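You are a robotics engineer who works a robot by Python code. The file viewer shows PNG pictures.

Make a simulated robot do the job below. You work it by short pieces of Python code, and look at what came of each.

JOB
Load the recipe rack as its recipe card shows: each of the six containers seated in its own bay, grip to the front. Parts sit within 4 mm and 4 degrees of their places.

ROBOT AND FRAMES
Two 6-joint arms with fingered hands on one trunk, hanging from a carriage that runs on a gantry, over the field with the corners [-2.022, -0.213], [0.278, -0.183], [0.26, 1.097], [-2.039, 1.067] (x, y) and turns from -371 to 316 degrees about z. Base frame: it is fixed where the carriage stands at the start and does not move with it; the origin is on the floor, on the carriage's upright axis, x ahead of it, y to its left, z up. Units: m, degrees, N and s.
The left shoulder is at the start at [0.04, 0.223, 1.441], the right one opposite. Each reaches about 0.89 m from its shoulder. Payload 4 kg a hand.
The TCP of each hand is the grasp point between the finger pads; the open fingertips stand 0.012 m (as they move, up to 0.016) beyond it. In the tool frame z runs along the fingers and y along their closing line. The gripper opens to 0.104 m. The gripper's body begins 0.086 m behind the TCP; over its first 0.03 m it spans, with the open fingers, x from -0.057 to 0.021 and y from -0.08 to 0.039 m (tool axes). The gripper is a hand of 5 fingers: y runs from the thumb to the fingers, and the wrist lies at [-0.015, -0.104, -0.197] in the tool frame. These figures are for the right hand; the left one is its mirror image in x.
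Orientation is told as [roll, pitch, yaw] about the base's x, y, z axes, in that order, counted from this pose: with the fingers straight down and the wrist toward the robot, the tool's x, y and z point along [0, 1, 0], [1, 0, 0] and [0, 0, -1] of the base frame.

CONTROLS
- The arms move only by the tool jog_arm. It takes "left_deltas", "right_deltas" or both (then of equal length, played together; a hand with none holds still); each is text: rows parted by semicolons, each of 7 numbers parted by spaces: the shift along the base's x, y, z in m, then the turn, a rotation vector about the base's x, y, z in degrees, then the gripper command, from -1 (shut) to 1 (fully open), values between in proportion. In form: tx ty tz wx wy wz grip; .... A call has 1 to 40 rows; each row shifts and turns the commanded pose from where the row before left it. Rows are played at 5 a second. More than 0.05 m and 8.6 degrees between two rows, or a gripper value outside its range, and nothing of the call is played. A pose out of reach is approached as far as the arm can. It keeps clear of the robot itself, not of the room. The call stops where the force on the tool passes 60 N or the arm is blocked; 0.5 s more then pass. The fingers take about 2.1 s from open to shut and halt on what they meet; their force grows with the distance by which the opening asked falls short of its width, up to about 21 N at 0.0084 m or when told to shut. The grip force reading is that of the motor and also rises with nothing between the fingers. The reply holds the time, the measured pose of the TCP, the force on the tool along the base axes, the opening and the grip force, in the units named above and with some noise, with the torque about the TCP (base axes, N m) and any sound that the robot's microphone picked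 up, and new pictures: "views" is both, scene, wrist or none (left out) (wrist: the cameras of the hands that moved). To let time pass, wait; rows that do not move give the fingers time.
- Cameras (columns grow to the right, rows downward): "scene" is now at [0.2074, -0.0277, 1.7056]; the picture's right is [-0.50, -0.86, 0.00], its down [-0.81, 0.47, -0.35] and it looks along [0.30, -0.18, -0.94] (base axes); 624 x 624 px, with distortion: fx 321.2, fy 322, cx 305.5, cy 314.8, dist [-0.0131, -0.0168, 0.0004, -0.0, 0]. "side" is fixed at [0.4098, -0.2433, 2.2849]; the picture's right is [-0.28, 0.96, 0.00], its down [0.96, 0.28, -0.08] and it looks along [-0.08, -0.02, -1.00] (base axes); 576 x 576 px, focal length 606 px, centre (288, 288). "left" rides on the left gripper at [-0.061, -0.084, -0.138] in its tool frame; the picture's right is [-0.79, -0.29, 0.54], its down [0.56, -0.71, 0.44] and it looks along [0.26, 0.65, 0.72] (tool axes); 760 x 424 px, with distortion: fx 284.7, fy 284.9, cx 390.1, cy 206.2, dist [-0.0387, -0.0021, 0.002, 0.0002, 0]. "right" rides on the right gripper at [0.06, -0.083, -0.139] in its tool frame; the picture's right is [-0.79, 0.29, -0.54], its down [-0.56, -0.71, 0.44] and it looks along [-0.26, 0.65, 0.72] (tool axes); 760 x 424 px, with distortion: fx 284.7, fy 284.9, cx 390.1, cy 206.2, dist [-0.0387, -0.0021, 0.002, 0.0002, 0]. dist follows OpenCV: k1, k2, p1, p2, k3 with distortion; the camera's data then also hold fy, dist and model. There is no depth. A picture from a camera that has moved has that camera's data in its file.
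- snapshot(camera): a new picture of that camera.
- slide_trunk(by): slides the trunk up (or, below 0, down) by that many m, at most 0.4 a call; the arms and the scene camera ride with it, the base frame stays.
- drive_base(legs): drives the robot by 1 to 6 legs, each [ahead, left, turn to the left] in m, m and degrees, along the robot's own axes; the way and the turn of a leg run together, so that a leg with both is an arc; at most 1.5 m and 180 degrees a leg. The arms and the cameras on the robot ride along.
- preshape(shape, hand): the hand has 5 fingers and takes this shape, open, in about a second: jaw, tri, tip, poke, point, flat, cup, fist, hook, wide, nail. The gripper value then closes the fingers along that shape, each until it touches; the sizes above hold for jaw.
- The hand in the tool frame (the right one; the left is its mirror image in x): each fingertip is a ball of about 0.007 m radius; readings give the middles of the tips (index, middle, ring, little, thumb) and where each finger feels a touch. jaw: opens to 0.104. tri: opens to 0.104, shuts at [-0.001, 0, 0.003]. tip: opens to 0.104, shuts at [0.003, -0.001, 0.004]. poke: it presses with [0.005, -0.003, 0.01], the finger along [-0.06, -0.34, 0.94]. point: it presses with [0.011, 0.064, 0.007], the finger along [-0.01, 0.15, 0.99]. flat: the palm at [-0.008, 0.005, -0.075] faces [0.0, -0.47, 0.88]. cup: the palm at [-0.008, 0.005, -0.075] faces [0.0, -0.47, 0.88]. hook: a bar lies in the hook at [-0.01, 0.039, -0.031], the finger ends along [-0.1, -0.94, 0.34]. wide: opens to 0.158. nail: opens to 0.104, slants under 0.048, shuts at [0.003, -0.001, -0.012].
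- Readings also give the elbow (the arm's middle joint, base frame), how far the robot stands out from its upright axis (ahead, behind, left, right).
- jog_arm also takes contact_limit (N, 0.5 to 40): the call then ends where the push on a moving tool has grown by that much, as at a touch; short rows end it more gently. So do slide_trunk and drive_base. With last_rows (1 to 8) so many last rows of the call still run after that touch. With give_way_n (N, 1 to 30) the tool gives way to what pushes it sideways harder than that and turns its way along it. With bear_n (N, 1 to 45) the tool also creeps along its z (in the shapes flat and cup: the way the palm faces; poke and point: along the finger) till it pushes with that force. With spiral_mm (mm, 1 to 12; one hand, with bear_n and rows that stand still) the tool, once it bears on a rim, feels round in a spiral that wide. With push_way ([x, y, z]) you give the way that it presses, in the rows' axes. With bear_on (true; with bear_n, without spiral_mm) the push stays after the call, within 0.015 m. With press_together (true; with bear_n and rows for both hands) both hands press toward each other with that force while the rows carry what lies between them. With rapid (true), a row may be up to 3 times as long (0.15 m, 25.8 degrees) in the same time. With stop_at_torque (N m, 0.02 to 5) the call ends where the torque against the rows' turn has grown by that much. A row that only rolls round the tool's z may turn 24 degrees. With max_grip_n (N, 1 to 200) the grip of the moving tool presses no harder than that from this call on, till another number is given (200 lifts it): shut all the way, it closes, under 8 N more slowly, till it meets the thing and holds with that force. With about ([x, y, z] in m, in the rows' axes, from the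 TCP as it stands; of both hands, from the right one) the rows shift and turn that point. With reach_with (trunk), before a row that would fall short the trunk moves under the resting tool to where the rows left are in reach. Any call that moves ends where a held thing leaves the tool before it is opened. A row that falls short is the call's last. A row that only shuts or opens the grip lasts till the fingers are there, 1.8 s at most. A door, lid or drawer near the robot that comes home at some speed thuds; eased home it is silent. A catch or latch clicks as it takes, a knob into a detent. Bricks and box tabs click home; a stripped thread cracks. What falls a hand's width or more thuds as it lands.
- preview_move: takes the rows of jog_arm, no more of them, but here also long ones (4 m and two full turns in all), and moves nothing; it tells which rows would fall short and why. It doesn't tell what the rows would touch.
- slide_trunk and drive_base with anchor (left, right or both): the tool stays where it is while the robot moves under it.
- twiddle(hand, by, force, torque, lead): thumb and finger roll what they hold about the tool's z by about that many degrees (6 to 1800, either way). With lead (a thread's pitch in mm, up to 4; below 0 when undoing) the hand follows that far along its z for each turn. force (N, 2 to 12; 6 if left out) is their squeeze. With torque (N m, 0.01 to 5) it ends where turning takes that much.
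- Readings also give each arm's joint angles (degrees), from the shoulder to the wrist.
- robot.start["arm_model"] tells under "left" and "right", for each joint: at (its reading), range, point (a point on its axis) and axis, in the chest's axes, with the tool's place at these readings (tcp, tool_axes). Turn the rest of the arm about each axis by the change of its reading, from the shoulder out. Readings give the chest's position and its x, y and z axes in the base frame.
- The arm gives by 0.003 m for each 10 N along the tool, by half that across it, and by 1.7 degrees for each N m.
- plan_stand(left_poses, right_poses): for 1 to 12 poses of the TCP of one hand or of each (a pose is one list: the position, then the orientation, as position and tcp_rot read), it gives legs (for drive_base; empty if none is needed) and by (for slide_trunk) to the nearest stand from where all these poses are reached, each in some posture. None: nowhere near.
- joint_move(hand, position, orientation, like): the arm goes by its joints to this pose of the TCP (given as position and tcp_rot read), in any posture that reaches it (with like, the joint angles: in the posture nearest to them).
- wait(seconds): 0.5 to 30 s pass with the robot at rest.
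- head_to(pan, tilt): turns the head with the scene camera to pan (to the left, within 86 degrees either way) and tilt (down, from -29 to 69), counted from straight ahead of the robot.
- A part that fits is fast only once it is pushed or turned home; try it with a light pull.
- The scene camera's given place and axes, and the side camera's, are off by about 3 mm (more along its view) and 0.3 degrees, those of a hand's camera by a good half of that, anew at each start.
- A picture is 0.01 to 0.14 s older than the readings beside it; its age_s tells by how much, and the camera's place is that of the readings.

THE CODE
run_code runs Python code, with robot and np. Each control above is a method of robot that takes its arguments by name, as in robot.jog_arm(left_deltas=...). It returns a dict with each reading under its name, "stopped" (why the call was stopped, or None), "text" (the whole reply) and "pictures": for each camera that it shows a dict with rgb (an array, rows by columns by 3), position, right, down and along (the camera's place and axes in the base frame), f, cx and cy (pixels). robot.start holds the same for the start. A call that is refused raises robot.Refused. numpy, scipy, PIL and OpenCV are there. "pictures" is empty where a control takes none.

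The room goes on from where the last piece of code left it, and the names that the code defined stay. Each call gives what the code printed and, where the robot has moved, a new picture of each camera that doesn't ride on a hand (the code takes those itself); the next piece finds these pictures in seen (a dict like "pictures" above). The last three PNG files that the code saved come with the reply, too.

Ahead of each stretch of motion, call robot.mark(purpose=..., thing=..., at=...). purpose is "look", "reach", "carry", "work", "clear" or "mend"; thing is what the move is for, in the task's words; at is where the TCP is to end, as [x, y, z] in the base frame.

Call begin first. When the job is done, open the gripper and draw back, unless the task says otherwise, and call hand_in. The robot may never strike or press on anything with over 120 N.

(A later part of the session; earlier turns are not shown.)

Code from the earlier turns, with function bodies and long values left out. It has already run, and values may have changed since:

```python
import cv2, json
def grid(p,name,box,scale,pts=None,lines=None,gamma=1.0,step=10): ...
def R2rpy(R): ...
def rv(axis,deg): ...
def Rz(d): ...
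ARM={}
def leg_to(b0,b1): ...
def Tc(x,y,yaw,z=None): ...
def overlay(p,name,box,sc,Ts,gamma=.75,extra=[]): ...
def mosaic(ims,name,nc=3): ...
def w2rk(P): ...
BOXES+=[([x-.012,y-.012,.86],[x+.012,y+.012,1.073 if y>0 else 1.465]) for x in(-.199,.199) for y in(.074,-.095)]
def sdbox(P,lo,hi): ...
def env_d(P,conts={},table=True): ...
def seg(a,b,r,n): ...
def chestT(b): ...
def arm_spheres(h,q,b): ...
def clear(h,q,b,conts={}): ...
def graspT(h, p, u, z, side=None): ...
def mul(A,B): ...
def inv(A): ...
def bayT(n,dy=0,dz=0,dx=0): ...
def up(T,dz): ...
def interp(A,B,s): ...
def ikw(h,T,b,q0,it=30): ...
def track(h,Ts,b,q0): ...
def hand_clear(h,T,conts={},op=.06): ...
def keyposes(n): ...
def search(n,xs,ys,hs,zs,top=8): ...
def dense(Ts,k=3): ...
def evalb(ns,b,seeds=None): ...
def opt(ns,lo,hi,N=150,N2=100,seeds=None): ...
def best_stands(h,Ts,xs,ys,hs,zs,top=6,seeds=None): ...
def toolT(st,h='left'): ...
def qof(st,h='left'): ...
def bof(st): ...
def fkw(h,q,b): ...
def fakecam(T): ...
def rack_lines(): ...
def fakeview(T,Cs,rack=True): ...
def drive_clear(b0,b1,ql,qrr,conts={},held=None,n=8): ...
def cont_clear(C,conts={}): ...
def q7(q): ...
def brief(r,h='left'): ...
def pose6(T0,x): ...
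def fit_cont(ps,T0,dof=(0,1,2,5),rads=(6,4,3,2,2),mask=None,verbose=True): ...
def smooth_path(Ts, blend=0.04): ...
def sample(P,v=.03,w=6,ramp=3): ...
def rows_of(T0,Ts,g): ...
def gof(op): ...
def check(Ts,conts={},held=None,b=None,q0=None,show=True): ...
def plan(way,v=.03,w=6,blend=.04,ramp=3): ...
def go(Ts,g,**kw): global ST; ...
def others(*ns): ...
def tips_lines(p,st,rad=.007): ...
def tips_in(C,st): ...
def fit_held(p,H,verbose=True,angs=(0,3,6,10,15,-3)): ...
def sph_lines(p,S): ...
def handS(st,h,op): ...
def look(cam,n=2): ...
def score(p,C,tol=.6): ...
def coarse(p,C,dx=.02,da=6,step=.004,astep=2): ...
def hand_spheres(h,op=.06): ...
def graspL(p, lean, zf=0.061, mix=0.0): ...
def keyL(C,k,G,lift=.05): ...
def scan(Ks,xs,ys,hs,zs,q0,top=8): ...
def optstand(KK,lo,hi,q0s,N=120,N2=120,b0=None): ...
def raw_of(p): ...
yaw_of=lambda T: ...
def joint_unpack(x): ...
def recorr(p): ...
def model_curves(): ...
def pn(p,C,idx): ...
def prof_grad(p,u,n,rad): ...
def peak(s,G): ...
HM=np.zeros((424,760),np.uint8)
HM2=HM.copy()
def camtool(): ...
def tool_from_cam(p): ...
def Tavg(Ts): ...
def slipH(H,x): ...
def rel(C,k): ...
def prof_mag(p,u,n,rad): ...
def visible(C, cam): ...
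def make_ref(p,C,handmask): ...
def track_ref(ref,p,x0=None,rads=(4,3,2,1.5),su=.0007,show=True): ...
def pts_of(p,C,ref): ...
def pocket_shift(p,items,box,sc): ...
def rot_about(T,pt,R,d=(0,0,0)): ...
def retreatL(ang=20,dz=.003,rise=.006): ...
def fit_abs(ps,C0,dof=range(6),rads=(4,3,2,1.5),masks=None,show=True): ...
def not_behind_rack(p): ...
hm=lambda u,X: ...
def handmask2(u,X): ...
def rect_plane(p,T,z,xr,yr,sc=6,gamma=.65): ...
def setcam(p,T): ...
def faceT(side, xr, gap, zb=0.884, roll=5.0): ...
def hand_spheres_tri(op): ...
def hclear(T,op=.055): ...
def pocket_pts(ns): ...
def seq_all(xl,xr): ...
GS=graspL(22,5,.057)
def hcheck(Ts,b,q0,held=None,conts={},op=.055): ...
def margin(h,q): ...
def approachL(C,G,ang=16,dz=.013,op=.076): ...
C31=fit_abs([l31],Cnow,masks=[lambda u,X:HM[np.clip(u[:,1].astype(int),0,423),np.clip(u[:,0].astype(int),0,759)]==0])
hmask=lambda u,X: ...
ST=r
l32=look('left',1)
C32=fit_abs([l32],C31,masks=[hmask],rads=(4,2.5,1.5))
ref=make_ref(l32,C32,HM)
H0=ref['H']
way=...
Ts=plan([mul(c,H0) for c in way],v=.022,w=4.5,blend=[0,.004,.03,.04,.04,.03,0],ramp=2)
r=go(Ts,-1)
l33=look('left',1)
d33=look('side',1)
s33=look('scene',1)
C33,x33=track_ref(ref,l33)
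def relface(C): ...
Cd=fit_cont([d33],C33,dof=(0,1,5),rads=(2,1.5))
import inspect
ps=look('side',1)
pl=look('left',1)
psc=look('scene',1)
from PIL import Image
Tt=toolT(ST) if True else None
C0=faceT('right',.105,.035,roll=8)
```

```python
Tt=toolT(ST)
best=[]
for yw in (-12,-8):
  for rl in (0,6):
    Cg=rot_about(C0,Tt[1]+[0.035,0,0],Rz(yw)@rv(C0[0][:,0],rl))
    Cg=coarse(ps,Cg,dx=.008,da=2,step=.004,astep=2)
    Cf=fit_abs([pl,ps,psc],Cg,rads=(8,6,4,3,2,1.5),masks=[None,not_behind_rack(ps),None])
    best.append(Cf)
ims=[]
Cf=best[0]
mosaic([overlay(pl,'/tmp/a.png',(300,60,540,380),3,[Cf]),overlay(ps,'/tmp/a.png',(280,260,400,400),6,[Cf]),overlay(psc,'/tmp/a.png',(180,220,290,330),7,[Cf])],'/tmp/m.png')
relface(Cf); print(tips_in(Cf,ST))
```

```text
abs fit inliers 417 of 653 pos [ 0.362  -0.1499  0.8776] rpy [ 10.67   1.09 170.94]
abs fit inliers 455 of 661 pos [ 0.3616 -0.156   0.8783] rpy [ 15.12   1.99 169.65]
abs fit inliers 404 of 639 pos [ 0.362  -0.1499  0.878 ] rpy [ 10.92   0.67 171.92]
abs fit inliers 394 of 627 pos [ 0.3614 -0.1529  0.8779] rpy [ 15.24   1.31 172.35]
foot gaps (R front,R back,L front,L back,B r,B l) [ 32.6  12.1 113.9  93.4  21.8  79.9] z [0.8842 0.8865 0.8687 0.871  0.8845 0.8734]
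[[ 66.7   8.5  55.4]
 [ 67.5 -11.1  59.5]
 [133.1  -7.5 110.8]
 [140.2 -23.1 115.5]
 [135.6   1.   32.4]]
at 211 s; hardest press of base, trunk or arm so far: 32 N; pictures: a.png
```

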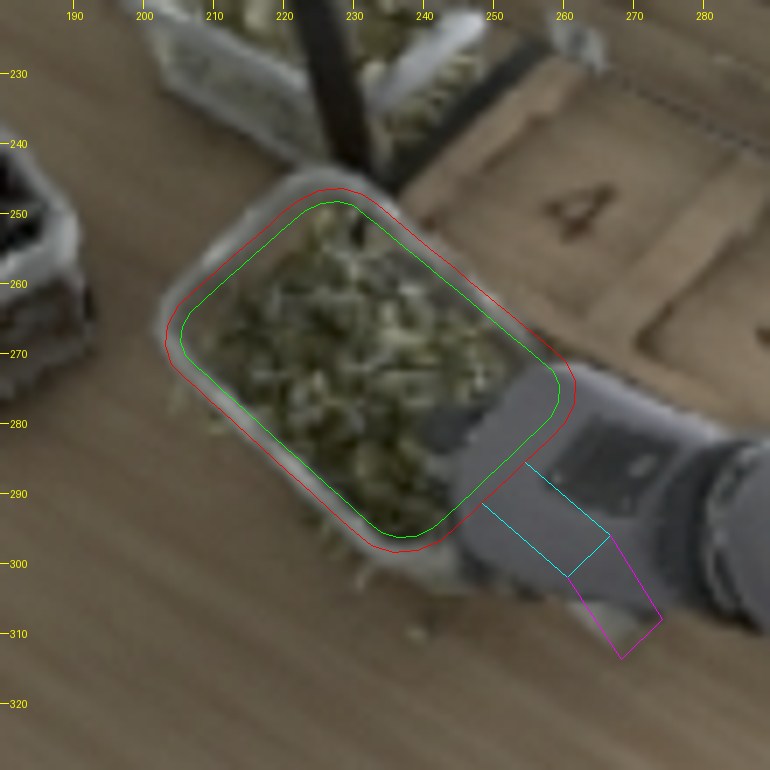

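View /tmp/m.png

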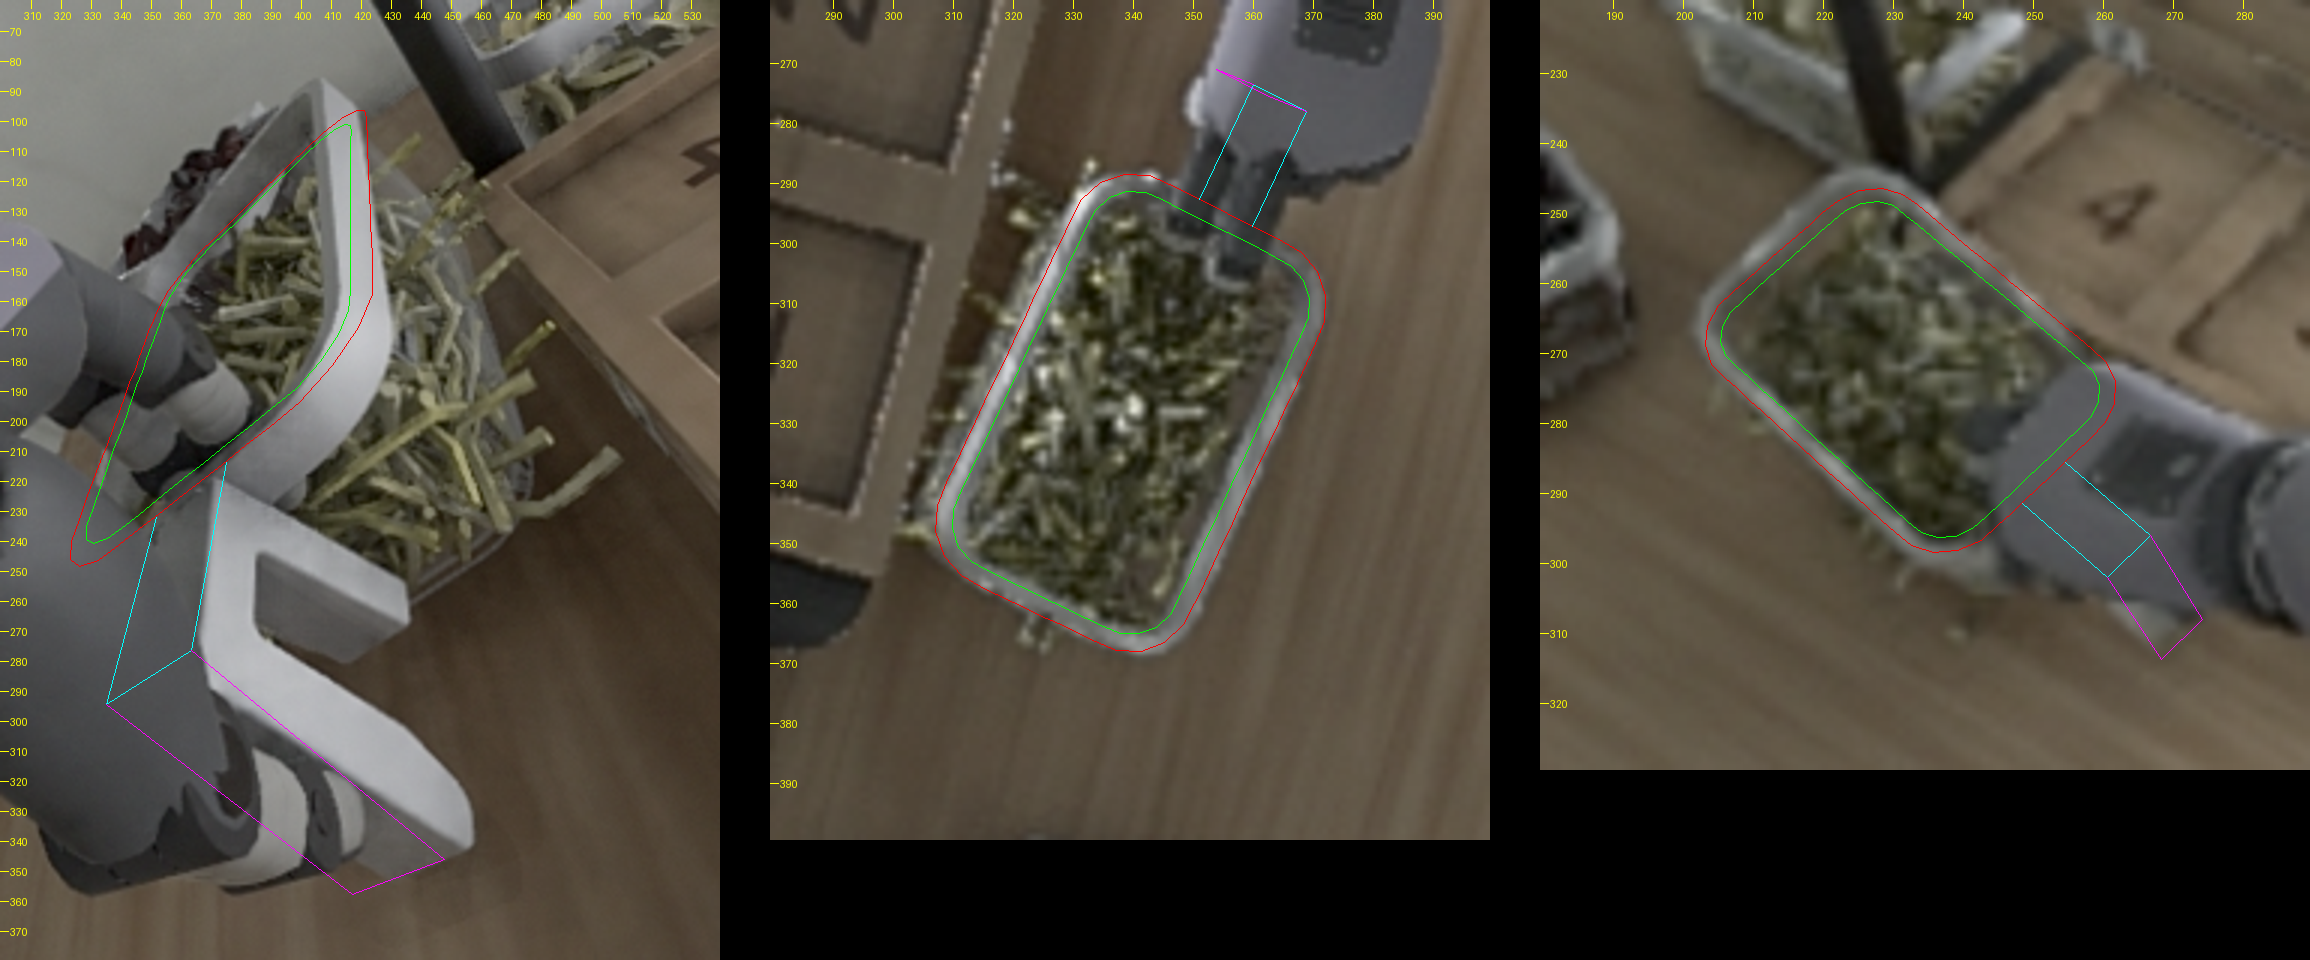

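```python
res=[]
for pt_ in (3,6):
  for k in (0,1):
    Cg=rot_about(best[k],Tt[1],rv(best[k][0][:,1],pt_))
    Cf=fit_abs([pl,ps,psc],Cg,rads=(6,4,3,2,1.5),masks=[None,not_behind_rack(ps),None])
    res.append(Cf)
Cf=res[1]
mosaic([overlay(pl,'/tmp/a.png',(300,60,540,380),3,[Cf]),overlay(ps,'/tmp/a.png',(280,260,400,400),6,[Cf]),overlay(psc,'/tmp/a.png',(180,220,290,330),7,[Cf])],'/tmp/a.png')
relface(Cf); print(tips_in(Cf,ST))
```

```text
abs fit inliers 486 of 668 pos [ 0.3671 -0.154   0.8857] rpy [ 14.73   6.71 170.55]
abs fit inliers 579 of 778 pos [ 0.367  -0.1551  0.8867] rpy [ 16.25   7.3  170.87]
abs fit inliers 548 of 761 pos [ 0.3668 -0.1547  0.8861] rpy [ 16.21   6.93 170.99]
abs fit inliers 576 of 776 pos [ 0.3671 -0.1551  0.8868] rpy [ 16.27   7.34 170.85]
foot gaps (R front,R back,L front,L back,B r,B l) [ 28.5   8.  107.4  86.9  17.4  73.8] z [0.8908 0.906  0.8675 0.8827 0.9041 0.8874]
[[ 67.2   9.4  54.1]
 [ 68.   -9.7  60.2]
 [127.6   0.8 117.4]
 [134.6 -14.  124.4]
 [138.3   1.9  39.3]]
at 211 s; hardest press of base, trunk or arm so far: 32 N; pictures: none, as the robot has not moved
```

View /tmp/a.png

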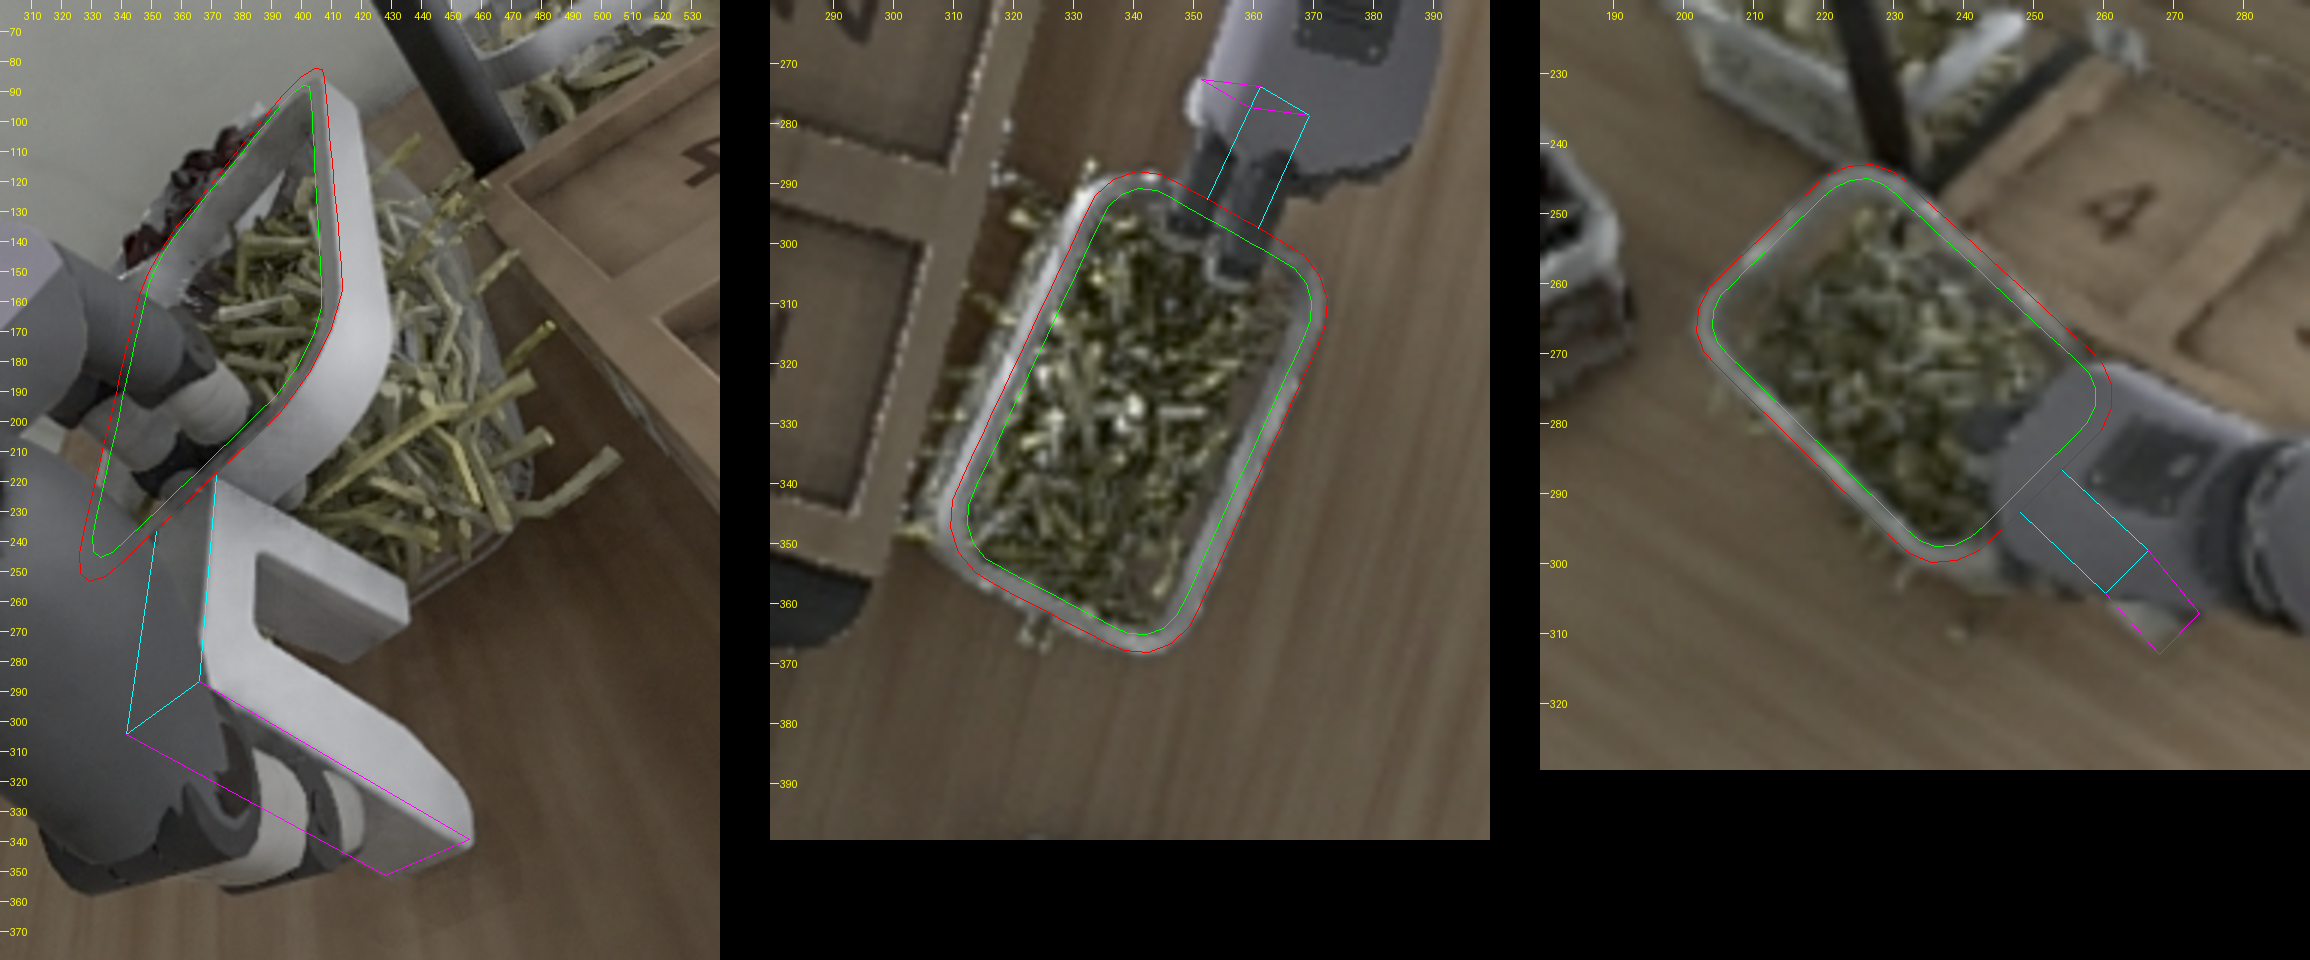

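```python
import time
Cn=res[3]
ref=make_ref(pl,Cn,HM2); H0=mul(inv(Cn),toolT(ST)); print(len(ref['idx']),H0[1],ref['H'][1])
A=faceT('right',.105,.028,roll=8)
mid=interp(Cn,A,.4); mid=(mid[0],mid[1]+[0,.006,.002])
Ts=plan([mul(mid,H0),mul(A,H0)],v=.012,w=3,blend=.01)
r_=hcheck(Ts+[mul(faceT('right',.105,0,roll=8),H0)],bof(ST),qof(ST),H0,others('sprouts') )
for T in Ts[::2]: relface(mul(T,inv(H0)))
```

```text
212 [0.102  0.0058 0.051 ] [0.1026 0.0044 0.0498]
IK FAIL
foot gaps (R front,R back,L front,L back,B r,B l) [ 29.1   9.3 108.2  88.5  18.8  75.4] z [0.8907 0.9053 0.8678 0.8824 0.9034 0.887 ]
foot gaps (R front,R back,L front,L back,B r,B l) [ 32.   16.3 112.4  96.7  26.3  83.8] z [0.8905 0.9017 0.8698 0.8811 0.8998 0.885 ]
foot gaps (R front,R back,L front,L back,B r,B l) [ 32.2  23.3 114.2 105.3  34.2  92.7] z [0.8884 0.8944 0.8715 0.8775 0.8925 0.8805]
foot gaps (R front,R back,L front,L back,B r,B l) [ 29.2  26.5 112.1 109.4  38.1  97.3] z [0.8853 0.887  0.872  0.8737 0.8853 0.8758]
foot gaps (R front,R back,L front,L back,B r,B l) [ 28.   28.  111.2 111.2  39.9  99.3] z [0.884  0.884  0.8723 0.8723 0.8823 0.874 ]
at 211 s; hardest press of base, trunk or arm so far: 32 N; pictures: none, as the robot has not moved
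```

```python
b=bof(ST); q=qof(ST); print(b,q, ARM['left']['rng'])
for T in Ts+[mul(faceT('right',.105,0,roll=8),H0)]:
    q,e=ikw('left',T,b,q); print(q.round(1),round(e,4),R2rpy(T[0]).round(1),T[1].round(3))
Rb,tb=chestT(b); sh=Rb@[.04,.223,0]+tb
print([np.linalg.norm(T[1]+T[0]@[.015,-.1046,-.197]-sh) for T in Ts])
```

```text
[ -0.1753   0.4227 -85.1      1.3506] [ 32.4  -3.8  51.9 -61.8 -85.3  96.9] [[ -66.  170.]
 [ -23.  147.]
 [   2.  144.]
 [-164.  164.]
 [-115.  115.]
 [-172.  172.]]
[ 32.5  -3.5  51.8 -61.3 -86.   96.6] 0.0 [ -2.3 -21.    3.7] [ 0.262 -0.129  0.924]
[ 33.5  -3.4  50.8 -60.6 -87.1  96.5] 0.0 [ -1.5 -20.5   4.3] [ 0.262 -0.129  0.925]
[ 34.9  -3.3  49.2 -59.5 -88.7  96.3] 0.0 [ -0.2 -19.8   5.1] [ 0.263 -0.129  0.927]
[ 37.1  -3.1  46.4 -58.  -90.5  96.5] 0.0 [  1.4 -18.8   6.3] [ 0.263 -0.13   0.928]
[ 40.1  -2.9  41.9 -56.5 -91.8  97.4] 0.0 [  3.1 -17.9   7.5] [ 0.263 -0.133  0.929]
[ 43.6  -2.6  36.3 -54.8 -92.6  98.8] 0.0 [  4.8 -17.    8.8] [ 0.264 -0.137  0.929]
[ 46.5  -2.4  31.3 -53.5 -92.9 100.2] 0.0 [  6.1 -16.3   9.7] [ 0.265 -0.14   0.929]
[ 48.7  -2.2  27.4 -52.6 -92.9 101.3] 0.0 [  6.9 -15.9  10.4] [ 0.265 -0.142  0.929]
[ 50.   -2.1  25.2 -52.1 -92.8 102. ] 0.0 [  7.3 -15.7  10.7] [ 0.265 -0.143  0.929]
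[ 64.7  -2.2   2.  -52.  -83.  113.6] 0.0514 [  7.3 -15.7  10.7] [ 0.266 -0.171  0.929]
[np.float64(0.5917503179879218), np.float64(0.5943265469737499), np.float64(0.5983330553096018), np.float64(0.6052261068946867), np.float64(0.6149096868188203), np.float64(0.6256784606213152), np.float64(0.6339015867283244), np.float64(0.639447357974657), np.float64(0.6422381487830637)]
at 211 s; hardest press of base, trunk or arm so far: 32 N; pictures: none, as the robot has not moved
```

```python
K=[toolT(ST),mul(A,H0),mul(faceT('right',.105,-.004,roll=8),H0),mul(faceT('right',.105,.06,roll=0),H0)]
o=scan(dense(K,2),[-.175,-.14,-.1],[.42,.38,.34],[-85,-92],[1.35],qof(ST),top=8)
# whole sequence from one stand?
K2=[mul(c,H0) for c in [faceT('right',.105,.03,roll=8),faceT('right',.105,0,roll=8),faceT('right',.105,.06,roll=0),Tc(.37,-.04,135,.885),faceT('back',.11,.03),faceT('back',.11,0),bayT(4,.18,.011),bayT(4,.09,.011),bayT(4,0,.011),bayT(4,0,-.009)]]
t0=time.time(); bb=optstand([dense(K2,2)],[-.2,.25,-125,1.3],[.2,.6,-70,1.45],[qof(ST)],N=200,N2=100); print(bb[0],bb[1],time.time()-t0)
```

```text
11 [ -0.175   0.38  -85.      1.35 ] [ 31.  -3.  58. -58. -94.  92.] [ 46.  -2.  32. -52. -95.  99.] [  37.   -2.   48.  -55. -104.   87.]
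9 [ -0.14   0.38 -85.     1.35] [ 30.  -7.  58. -61. -95.  93.] [ 45.  -5.  34. -54. -97. 100.] [  36.   -5.   49.  -57. -106.   88.]
9 [ -0.175   0.42  -92.      1.35 ] [ 33.   4.  54. -51. -95.  95.] [ 51.   4.  24. -48. -93. 103.] [  40.    5.   44.  -49. -104.   90.]
9 [ -0.175   0.34  -85.      1.35 ] [ 23.  -3.  69. -58. -96.  88.] [ 36.  -2.  51. -53. -99.  92.] [  29.   -2.   62.  -56. -106.   82.]
9 [ -0.14   0.42 -92.     1.35] [ 32.   0.  55. -54. -97.  96.] [ 50.   1.  26. -49. -96. 104.] [  39.    1.   45.  -51. -106.   91.]
7 [ -0.1    0.38 -85.     1.35] [ 30. -11.  58. -64. -97.  95.] [  45.   -9.   34.  -56. -100.  102.] [  36.  -10.   49.  -60. -108.   90.]
7 [ -0.14   0.34 -85.     1.35] [ 23.  -7.  70. -62. -97.  89.] [  35.   -6.   52.  -56. -101.   94.] [  28.   -6.   63.  -59. -108.   83.]
7 [ -0.175   0.38  -92.      1.35 ] [ 25.   4.  67. -51. -99.  91.] [  38.    5.   46.  -47. -100.   95.] [  31.    5.   59.  -49. -108.   85.]
15.423627795616525 [ -0.161    0.3744 -95.845    1.45  ] 6.123493432998657
at 211 s; hardest press of base, trunk or arm so far: 32 N; pictures: none, as the robot has not moved
```

```python
psc=look('scene',4); ps=look('side',4)
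mosaic([overlay(psc,'/tmp/a.png',(190,235,280,325),10,[]),overlay(ps,'/tmp/a.png',(290,275,390,385),8,[])],'/tmp/a.png',2)
bb=optstand([dense(K2,2)],[-.22,.28,-110,1.38],[-.05,.45,-80,1.55],[qof(ST)],N=150,N2=200); print(bb[0],bb[1]); print(bb[2][0][::2].round())
r_=hcheck(dense(K2,3),bb[1],bb[2][0][0],H0,others('sprouts'))
```

```text
16.597199100718253 [ -0.1205   0.3361 -99.802    1.5136]
[[ 19.   5.  47. -42. -93. 114.]
 [ 27.   6.  35. -42. -89. 117.]
 [ 19.   5.  47. -41. -98. 108.]
 [-29.   8.  93. -54. -67.  88.]
 [-40.  36.  77. -90. -25. 132.]
 [-35.  36.  75. -87. -23. 127.]
 [-45.  42.  91. -58. -28. 103.]
 [-28.  36.  85. -38. -25.  74.]
 [ -9.  31.  75. -23. -25.  50.]
 [ -7.  29.  69. -28. -21.  54.]]
rows 28 margin 17 maxstep 29.5 end [ -7.  29.  69. -28. -21.  54.] {'rack': -0.052, 'table': 0.035, 'ginger': 0.078, 'c:rack': -0.009, 'c:table': 0.011, 'c:tomato': 0.069, 'c:ginger': 0.045}
at 219 s; hardest press of base, trunk or arm so far: 32 N; pictures: a.png
```

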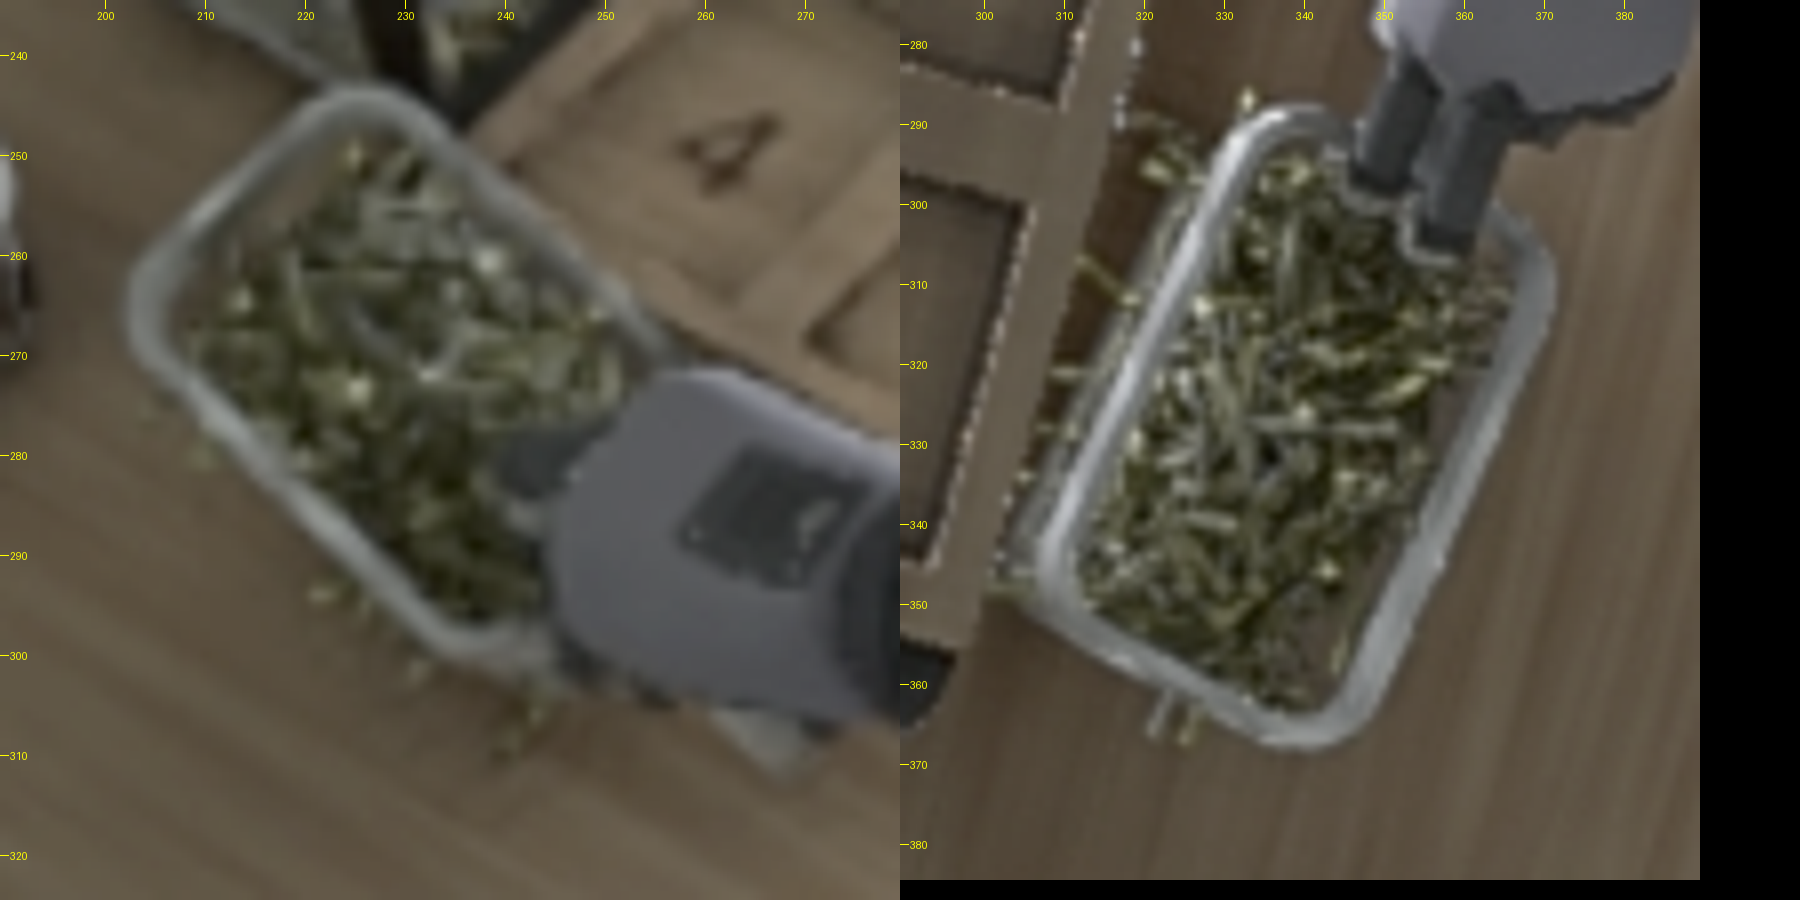

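View /tmp/a.png

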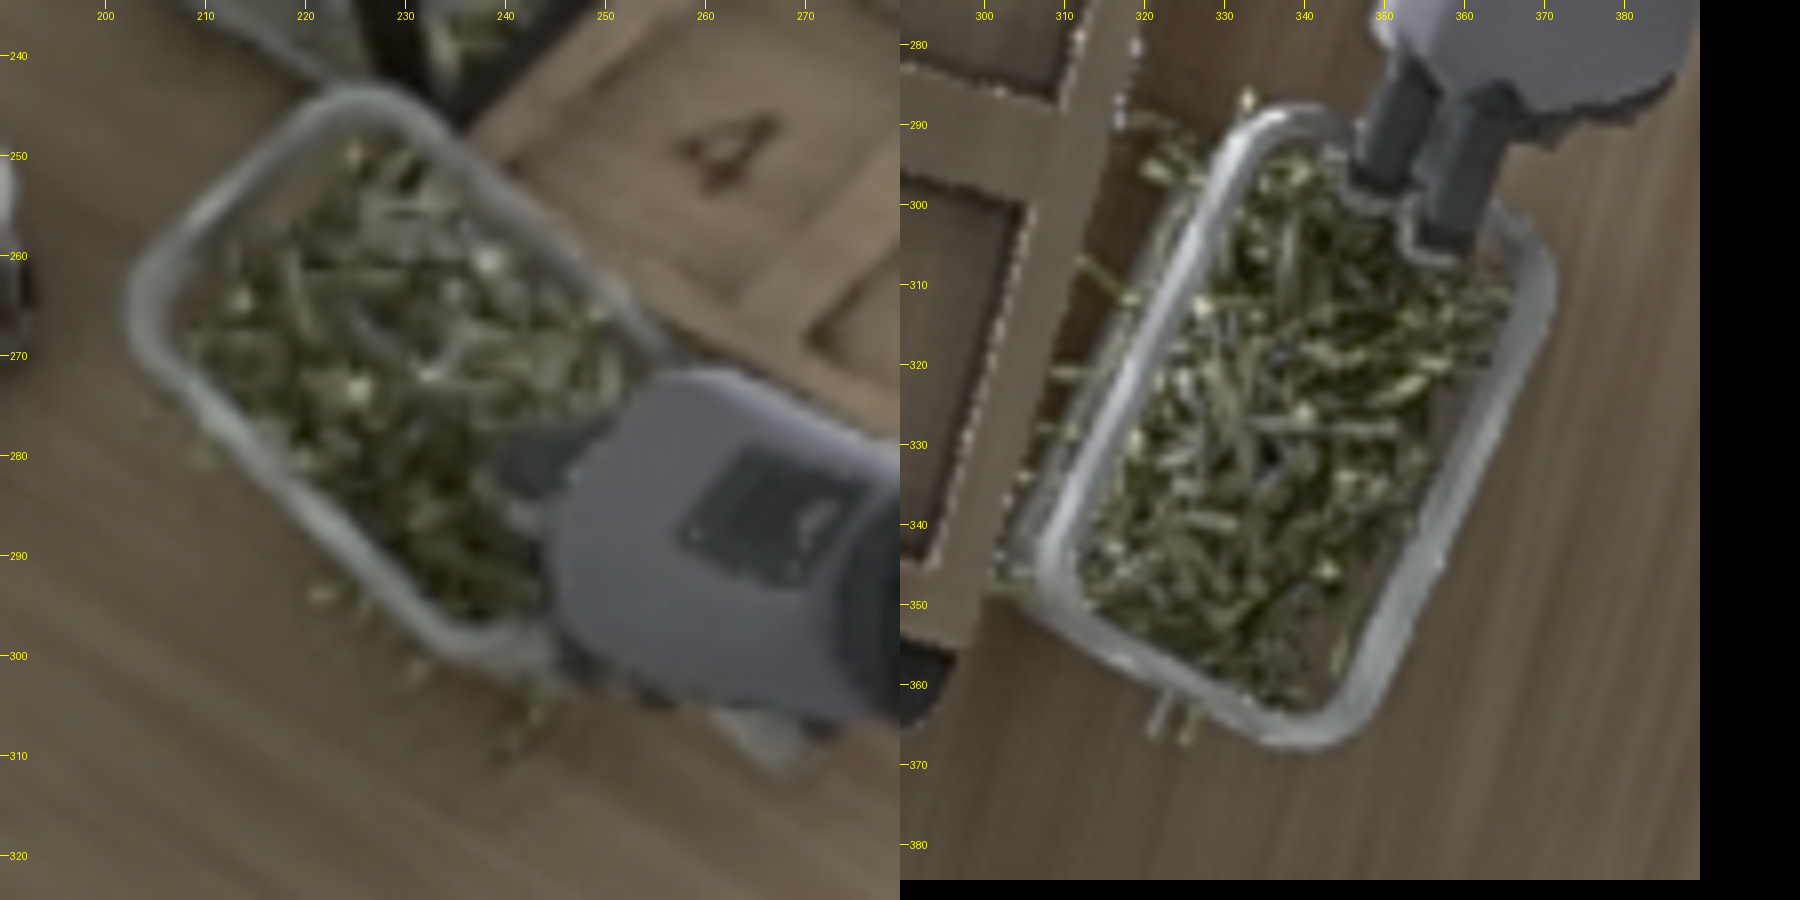

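```python
print(H0[0].round(3), 'p',np.degrees(np.arcsin(H0[0][2,1])).round(1), 'yaw',np.degrees(np.arctan2(H0[0][1,1],-H0[0][0,1])).round(1),'lean',np.degrees(np.arcsin(H0[0][2,0])).round(1))
for dz in (.011,0,-.009): print(dz,hclear(mul(bayT(4,0,dz),H0)),hclear(mul(bayT(4,0,dz),GS)))
print(GS)
print(BOXES)
```

```text
[[ 0.204 -0.948 -0.243]
 [-0.945 -0.126 -0.303]
 [ 0.257  0.291 -0.922]] p 16.9 yaw -7.6 lean 14.9
0.011 (0.004, -25) (0.017, -25)
0 (0.014, -25) (0.026, -25)
-0.009 (0.022, -26) (0.028, -3)
(array([[ 0.0326, -0.9272, -0.3732],
       [-0.9962,  0.    , -0.0872],
       [ 0.0808,  0.3746, -0.9237]]), array([0.1071, 0.0003, 0.0456]))
[([-0.212, -0.1, 0.86], [0.212, 0.09, 0.888]), ([-0.18, -0.089, 0.888], [0.18, 0.09, np.float64(0.907)]), ([-0.212, -0.1, 1.07], [0.212, 0.09, 1.079]), ([-0.18, -0.089, 1.079], [0.18, 0.09, np.float64(1.09721845486445)]), ([-0.2, -0.09, 1.193], [0.2, -0.08, 1.465]), ([-0.21100000000000002, 0.062, 0.86], [-0.187, 0.086, 1.073]), ([-0.21100000000000002, -0.107, 0.86], [-0.187, -0.083, 1.465]), ([0.187, 0.062, 0.86], [0.21100000000000002, 0.086, 1.073]), ([0.187, -0.107, 0.86], [0.21100000000000002, -0.083, 1.465])]
at 219 s; hardest press of base, trunk or arm so far: 32 N; pictures: none, as the robot has not moved
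```

```python
robot.mark(purpose="mend",thing="bean sprouts container",at=list(map(float,mul(faceT('right',.105,0,roll=8),H0)[1])))
b1=np.array([-.185,.378,-85.1,1.35])
ST=robot.drive_base(legs=[leg_to(bof(ST)[:3],b1[:3])],anchor='left'); brief(ST)
Ts=plan([mul(mid,H0),mul(A,H0)],v=.012,w=3,blend=.01)
r=go(Ts,-1,contact_limit=6)
l40=look('left',1); s40=look('side',1)
C40,x40=track_ref(ref,l40); relface(C40)
mosaic([overlay(l40,'/tmp/a.png',(300,40,600,380),3,[C40]),overlay(s40,'/tmp/a.png',(280,260,400,400),7,[C40])],'/tmp/a.png',2)
```

```text
t 221.2 stopped: None | pos [0.2621, -0.1289, 0.9222] rot [-2.6, -21.1, 3.4] F [0.0, 0.0, -3.1] M [0.1, 0.29, -0.24] open 0.0496 21.3 q [24.0, -2.7, 0.0, 65.4, -60.8, -86.9, 91.8] base [-0.1824, 0.3782, -84.8] 1.3497
    left_touch: [[-0.008, 0.0282, 0.0028], [0.0103, 0.0303, 0.004], -, -, [0.0061, -0.0322, 0.0043]]
t 224.2 stopped: None | pos [0.2651, -0.1407, 0.9296] rot [7.2, -15.9, 10.2] F [0.0, -0.7, -4.3] M [0.03, 0.14, -0.22] open 0.0492 20.6 q [38.0, -1.3, 0.0, 47.4, -53.0, -97.7, 93.1] base [-0.1825, 0.3785, -84.7] 1.3506
    left_touch: [[-0.0077, 0.028, 0.0029], [0.0113, 0.031, 0.0038], -, -, [0.0065, -0.032, 0.0038]]
    left joints allow a turn about the tool's z of: [190.0, -30.0]
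    the left wrist leant on something, up to 34 N
   err mm [-0.   2.6  0.1] deg [-0.1  -0.21 -0.51]
track: inliers 179 of 212 slip mm [ 0.5 -0.4 -1. ] deg [-0.32  0.91 -1.48]
foot gaps (R front,R back,L front,L back,B r,B l) [ 29.   25.6 112.3 108.8  37.1  96.6] z [0.8842 0.8872 0.873  0.8761 0.8859 0.8779]
at 226 s; hardest press of base, trunk or arm so far: 33 N; pictures: scene, side, a.png
```

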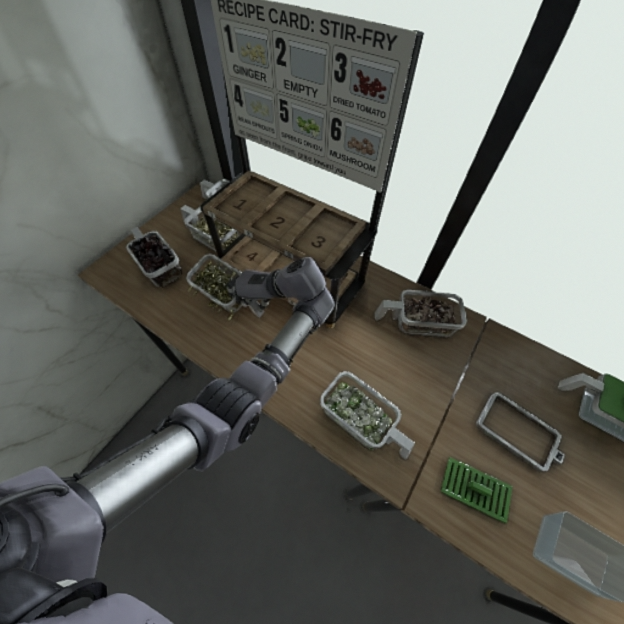

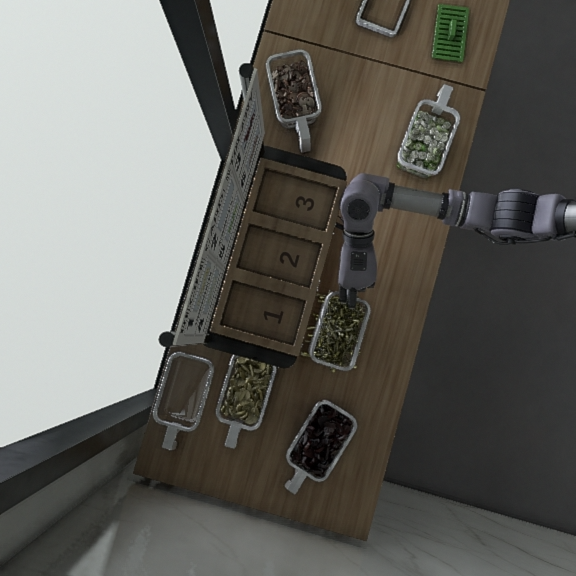

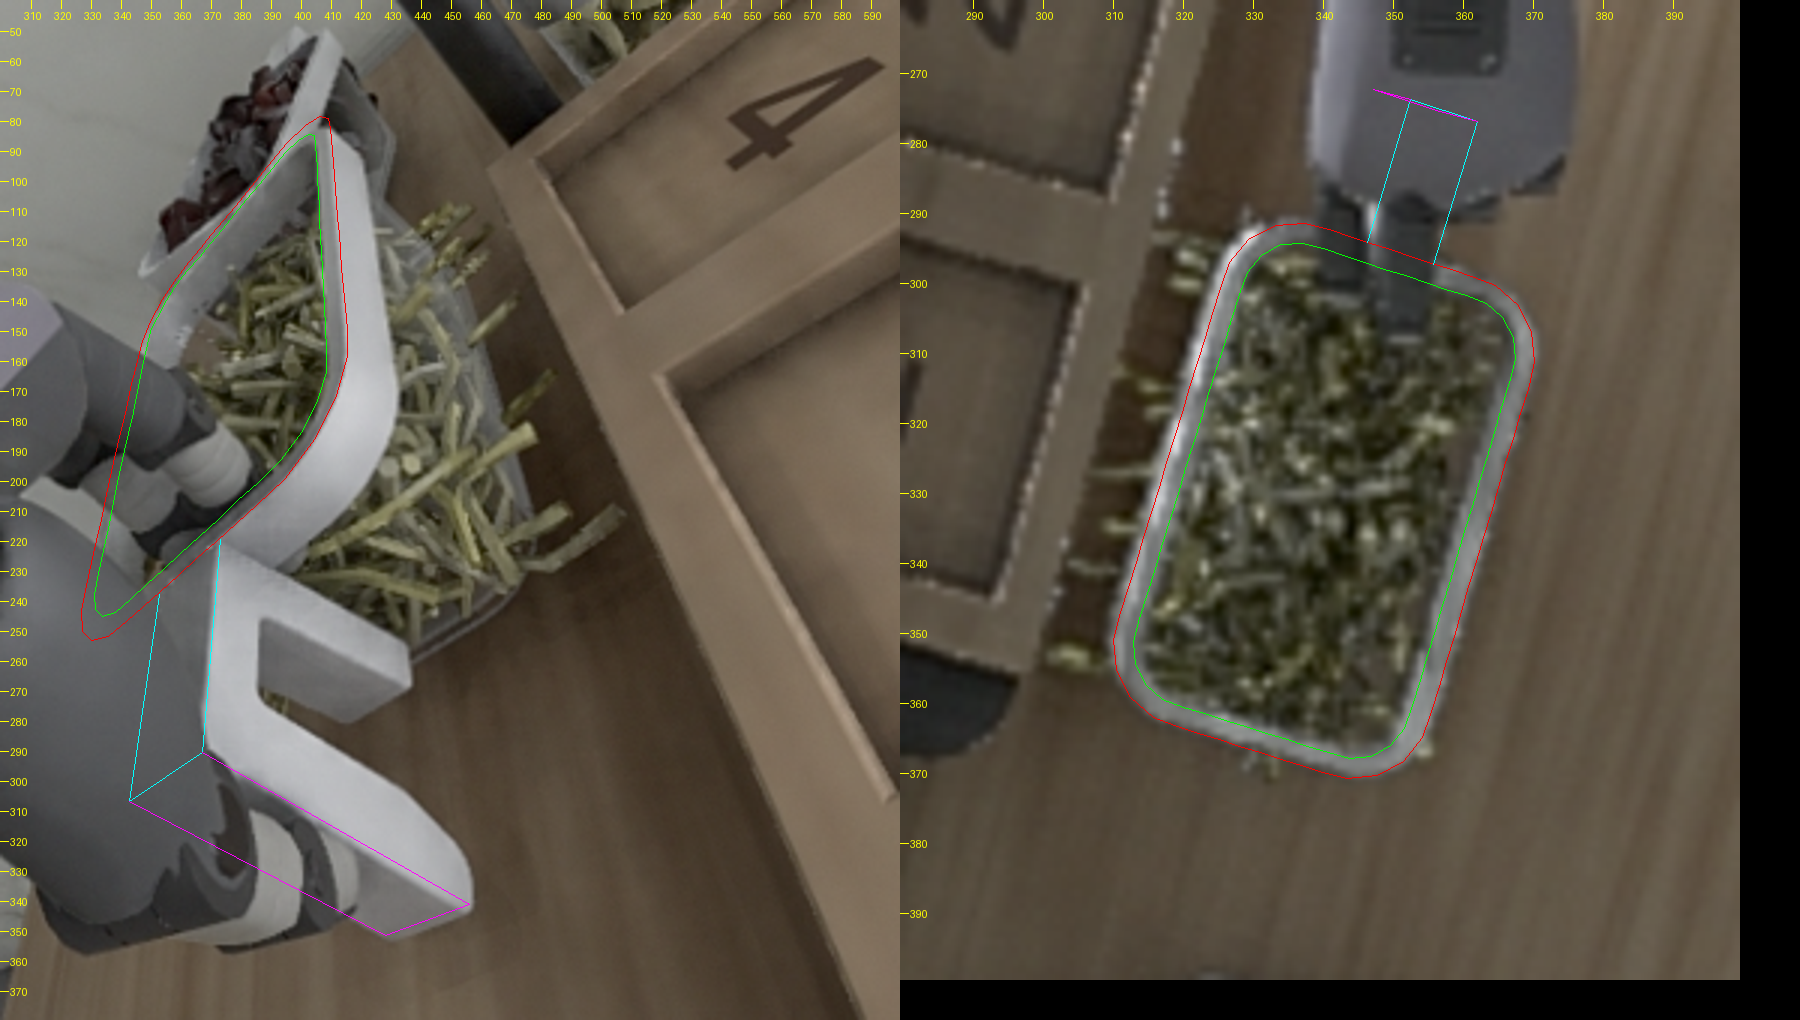

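```python
print('now',clear('left',qof(ST),bof(ST)))
T=toolT(ST); B=(T[0],T[1]+[0,.022,0])
robot.mark(purpose="mend",thing="bean sprouts container",at=list(map(float,B[1])))
Ts=plan([B],v=.012,w=3,ramp=1)
r=go(Ts,-1)
print('now',clear('left',qof(ST),bof(ST)))
s41=look('side',1)
```

```text
now {'rack': -0.02047408586509831, 'wall': 0.4922047098262502, 'window': 0.2679214818307807, 'table': 0.049778760859360956}
t 227.1 stopped: None | pos [0.2652, -0.1219, 0.9288] rot [7.1, -16.0, 10.3] F [-0.4, 1.3, -2.5] M [-0.02, 0.09, -0.26] open 0.0492 21.3 q [33.2, -1.2, 0.0, 55.5, -53.5, -99.7, 90.3] base [-0.1824, 0.3779, -84.8] 1.3489
    left_touch: [[-0.0066, 0.0272, 0.0037], [0.011, 0.031, 0.0041], -, -, [0.0051, -0.0324, 0.0038]]
    left joints allow a turn about the tool's z of: [210.0, -40.0]
    the left wrist leant on something, up to 33 N
   err mm [ 0.1 -3.2 -0.8] deg [-0.08 -0.12  0.07]
now {'rack': -0.0019951138995170994, 'wall': 0.4936638224909726, 'window': 0.2864776511028367, 'table': 0.047633988821618074}
at 228 s; hardest press of base, trunk or arm so far: 33 N; pictures: scene, side
```

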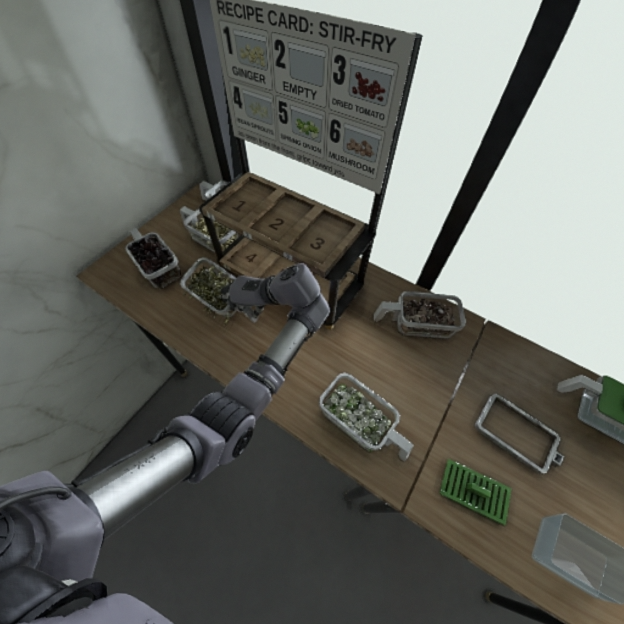

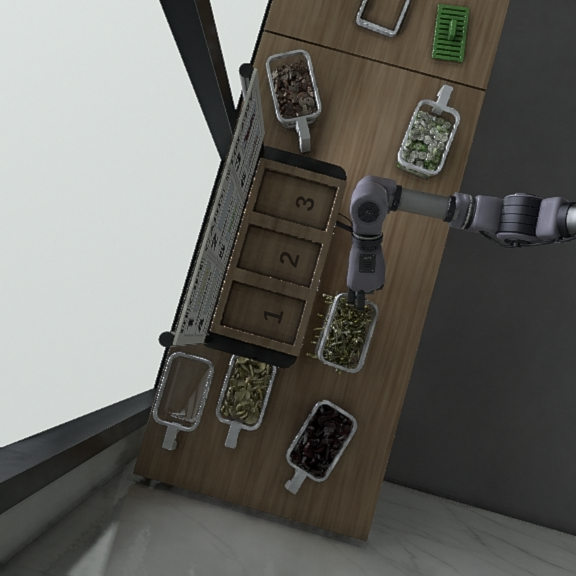

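```python
pics={k:v for k,v in globals().items() if isinstance(v,dict) and 'rgb' in v}
print([(k,v.get('cam')) for k,v in pics.items()])
import cv2
a=cv2.cvtColor(ps['rgb'].astype(np.uint8),cv2.COLOR_RGB2GRAY).astype(np.float32); b_=cv2.cvtColor(s41['rgb'].astype(np.uint8),cv2.COLOR_RGB2GRAY).astype(np.float32)
for box in [(170,235,255,330),(280,345,225,300)]:
    y0,y1,x0,x1=box; W=np.eye(2,3,dtype=np.float32)
    cc,W=cv2.findTransformECC(a[y0:y1,x0:x1],b_[y0:y1,x0:x1],W,cv2.MOTION_TRANSLATION); print(cc,W[:,2])
```

```text
[('S', None), ('Lc', None), ('Rc', None), ('s2', None), ('d2', None), ('l2', None), ('r2', None), ('l3', 'left'), ('s3', 'scene'), ('l4', 'left'), ('l5', 'left'), ('l6', 'left'), ('l7', 'left'), ('l8', 'left'), ('l9', 'left'), ('s9', 'scene'), ('d9', 'side'), ('d0', None), ('dn', None), ('l10', 'left'), ('d10', 'side'), ('l11', 'left'), ('s11', 'scene'), ('l12', 'left'), ('l13', 'left'), ('l14', 'left'), ('l15', 'left'), ('d15', 'side'), ('s15', 'scene'), ('l16', 'left'), ('l17', 'left'), ('l18', 'left'), ('l19', 'left'), ('s19', 'scene'), ('l20', 'left'), ('l21', 'left'), ('l22', 'left'), ('l23', 'left'), ('l24', 'left'), ('l25', 'left'), ('s25', 'scene'), ('l26', 'left'), ('d26', 'side'), ('ps', 'side'), ('l11c', 'left'), ('l5c', 'left'), ('l27', 'left'), ('lx', 'left'), ('l30', 'left'), ('d30', 'side'), ('s30', 'scene'), ('r30', 'right'), ('dx', 'side'), ('l31', 'left'), ('l32', 'left'), ('l33', 'left'), ('d33', 'side'), ('s33', 'scene'), ('pl', 'left'), ('psc', 'scene'), ('l40', 'left'), ('s40', 'side'), ('s41', 'side')]
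0.9986234262550867 [-0.0075  0.0036]
0.9978092415036456 [0.0248 0.0187]
at 228 s; hardest press of base, trunk or arm so far: 33 N; pictures: none, as the robot has not moved
```

```python
def crop(p,box,sc,g=.7):
    a=(np.clip(p['rgb'].astype(float)/255,0,1)**g*255).astype(np.uint8); im=Image.fromarray(a).crop(box); return im.resize((int(im.width*sc),int(im.height*sc)),Image.LANCZOS)
from PIL import ImageDraw
ims=[]
for k in ['l3','l4','l5','l11','l14','l18','l20','l22','l23','l24','l25','l26']:
    im=crop(pics[k],(200,0,700,424),1.15); ImageDraw.Draw(im).text((5,5),k,fill='red'); ims.append(im)
mosaic(ims,'/tmp/a.png',4)
```

```text
at 228 s; hardest press of base, trunk or arm so far: 33 N; pictures: none, as the robot has not moved
```

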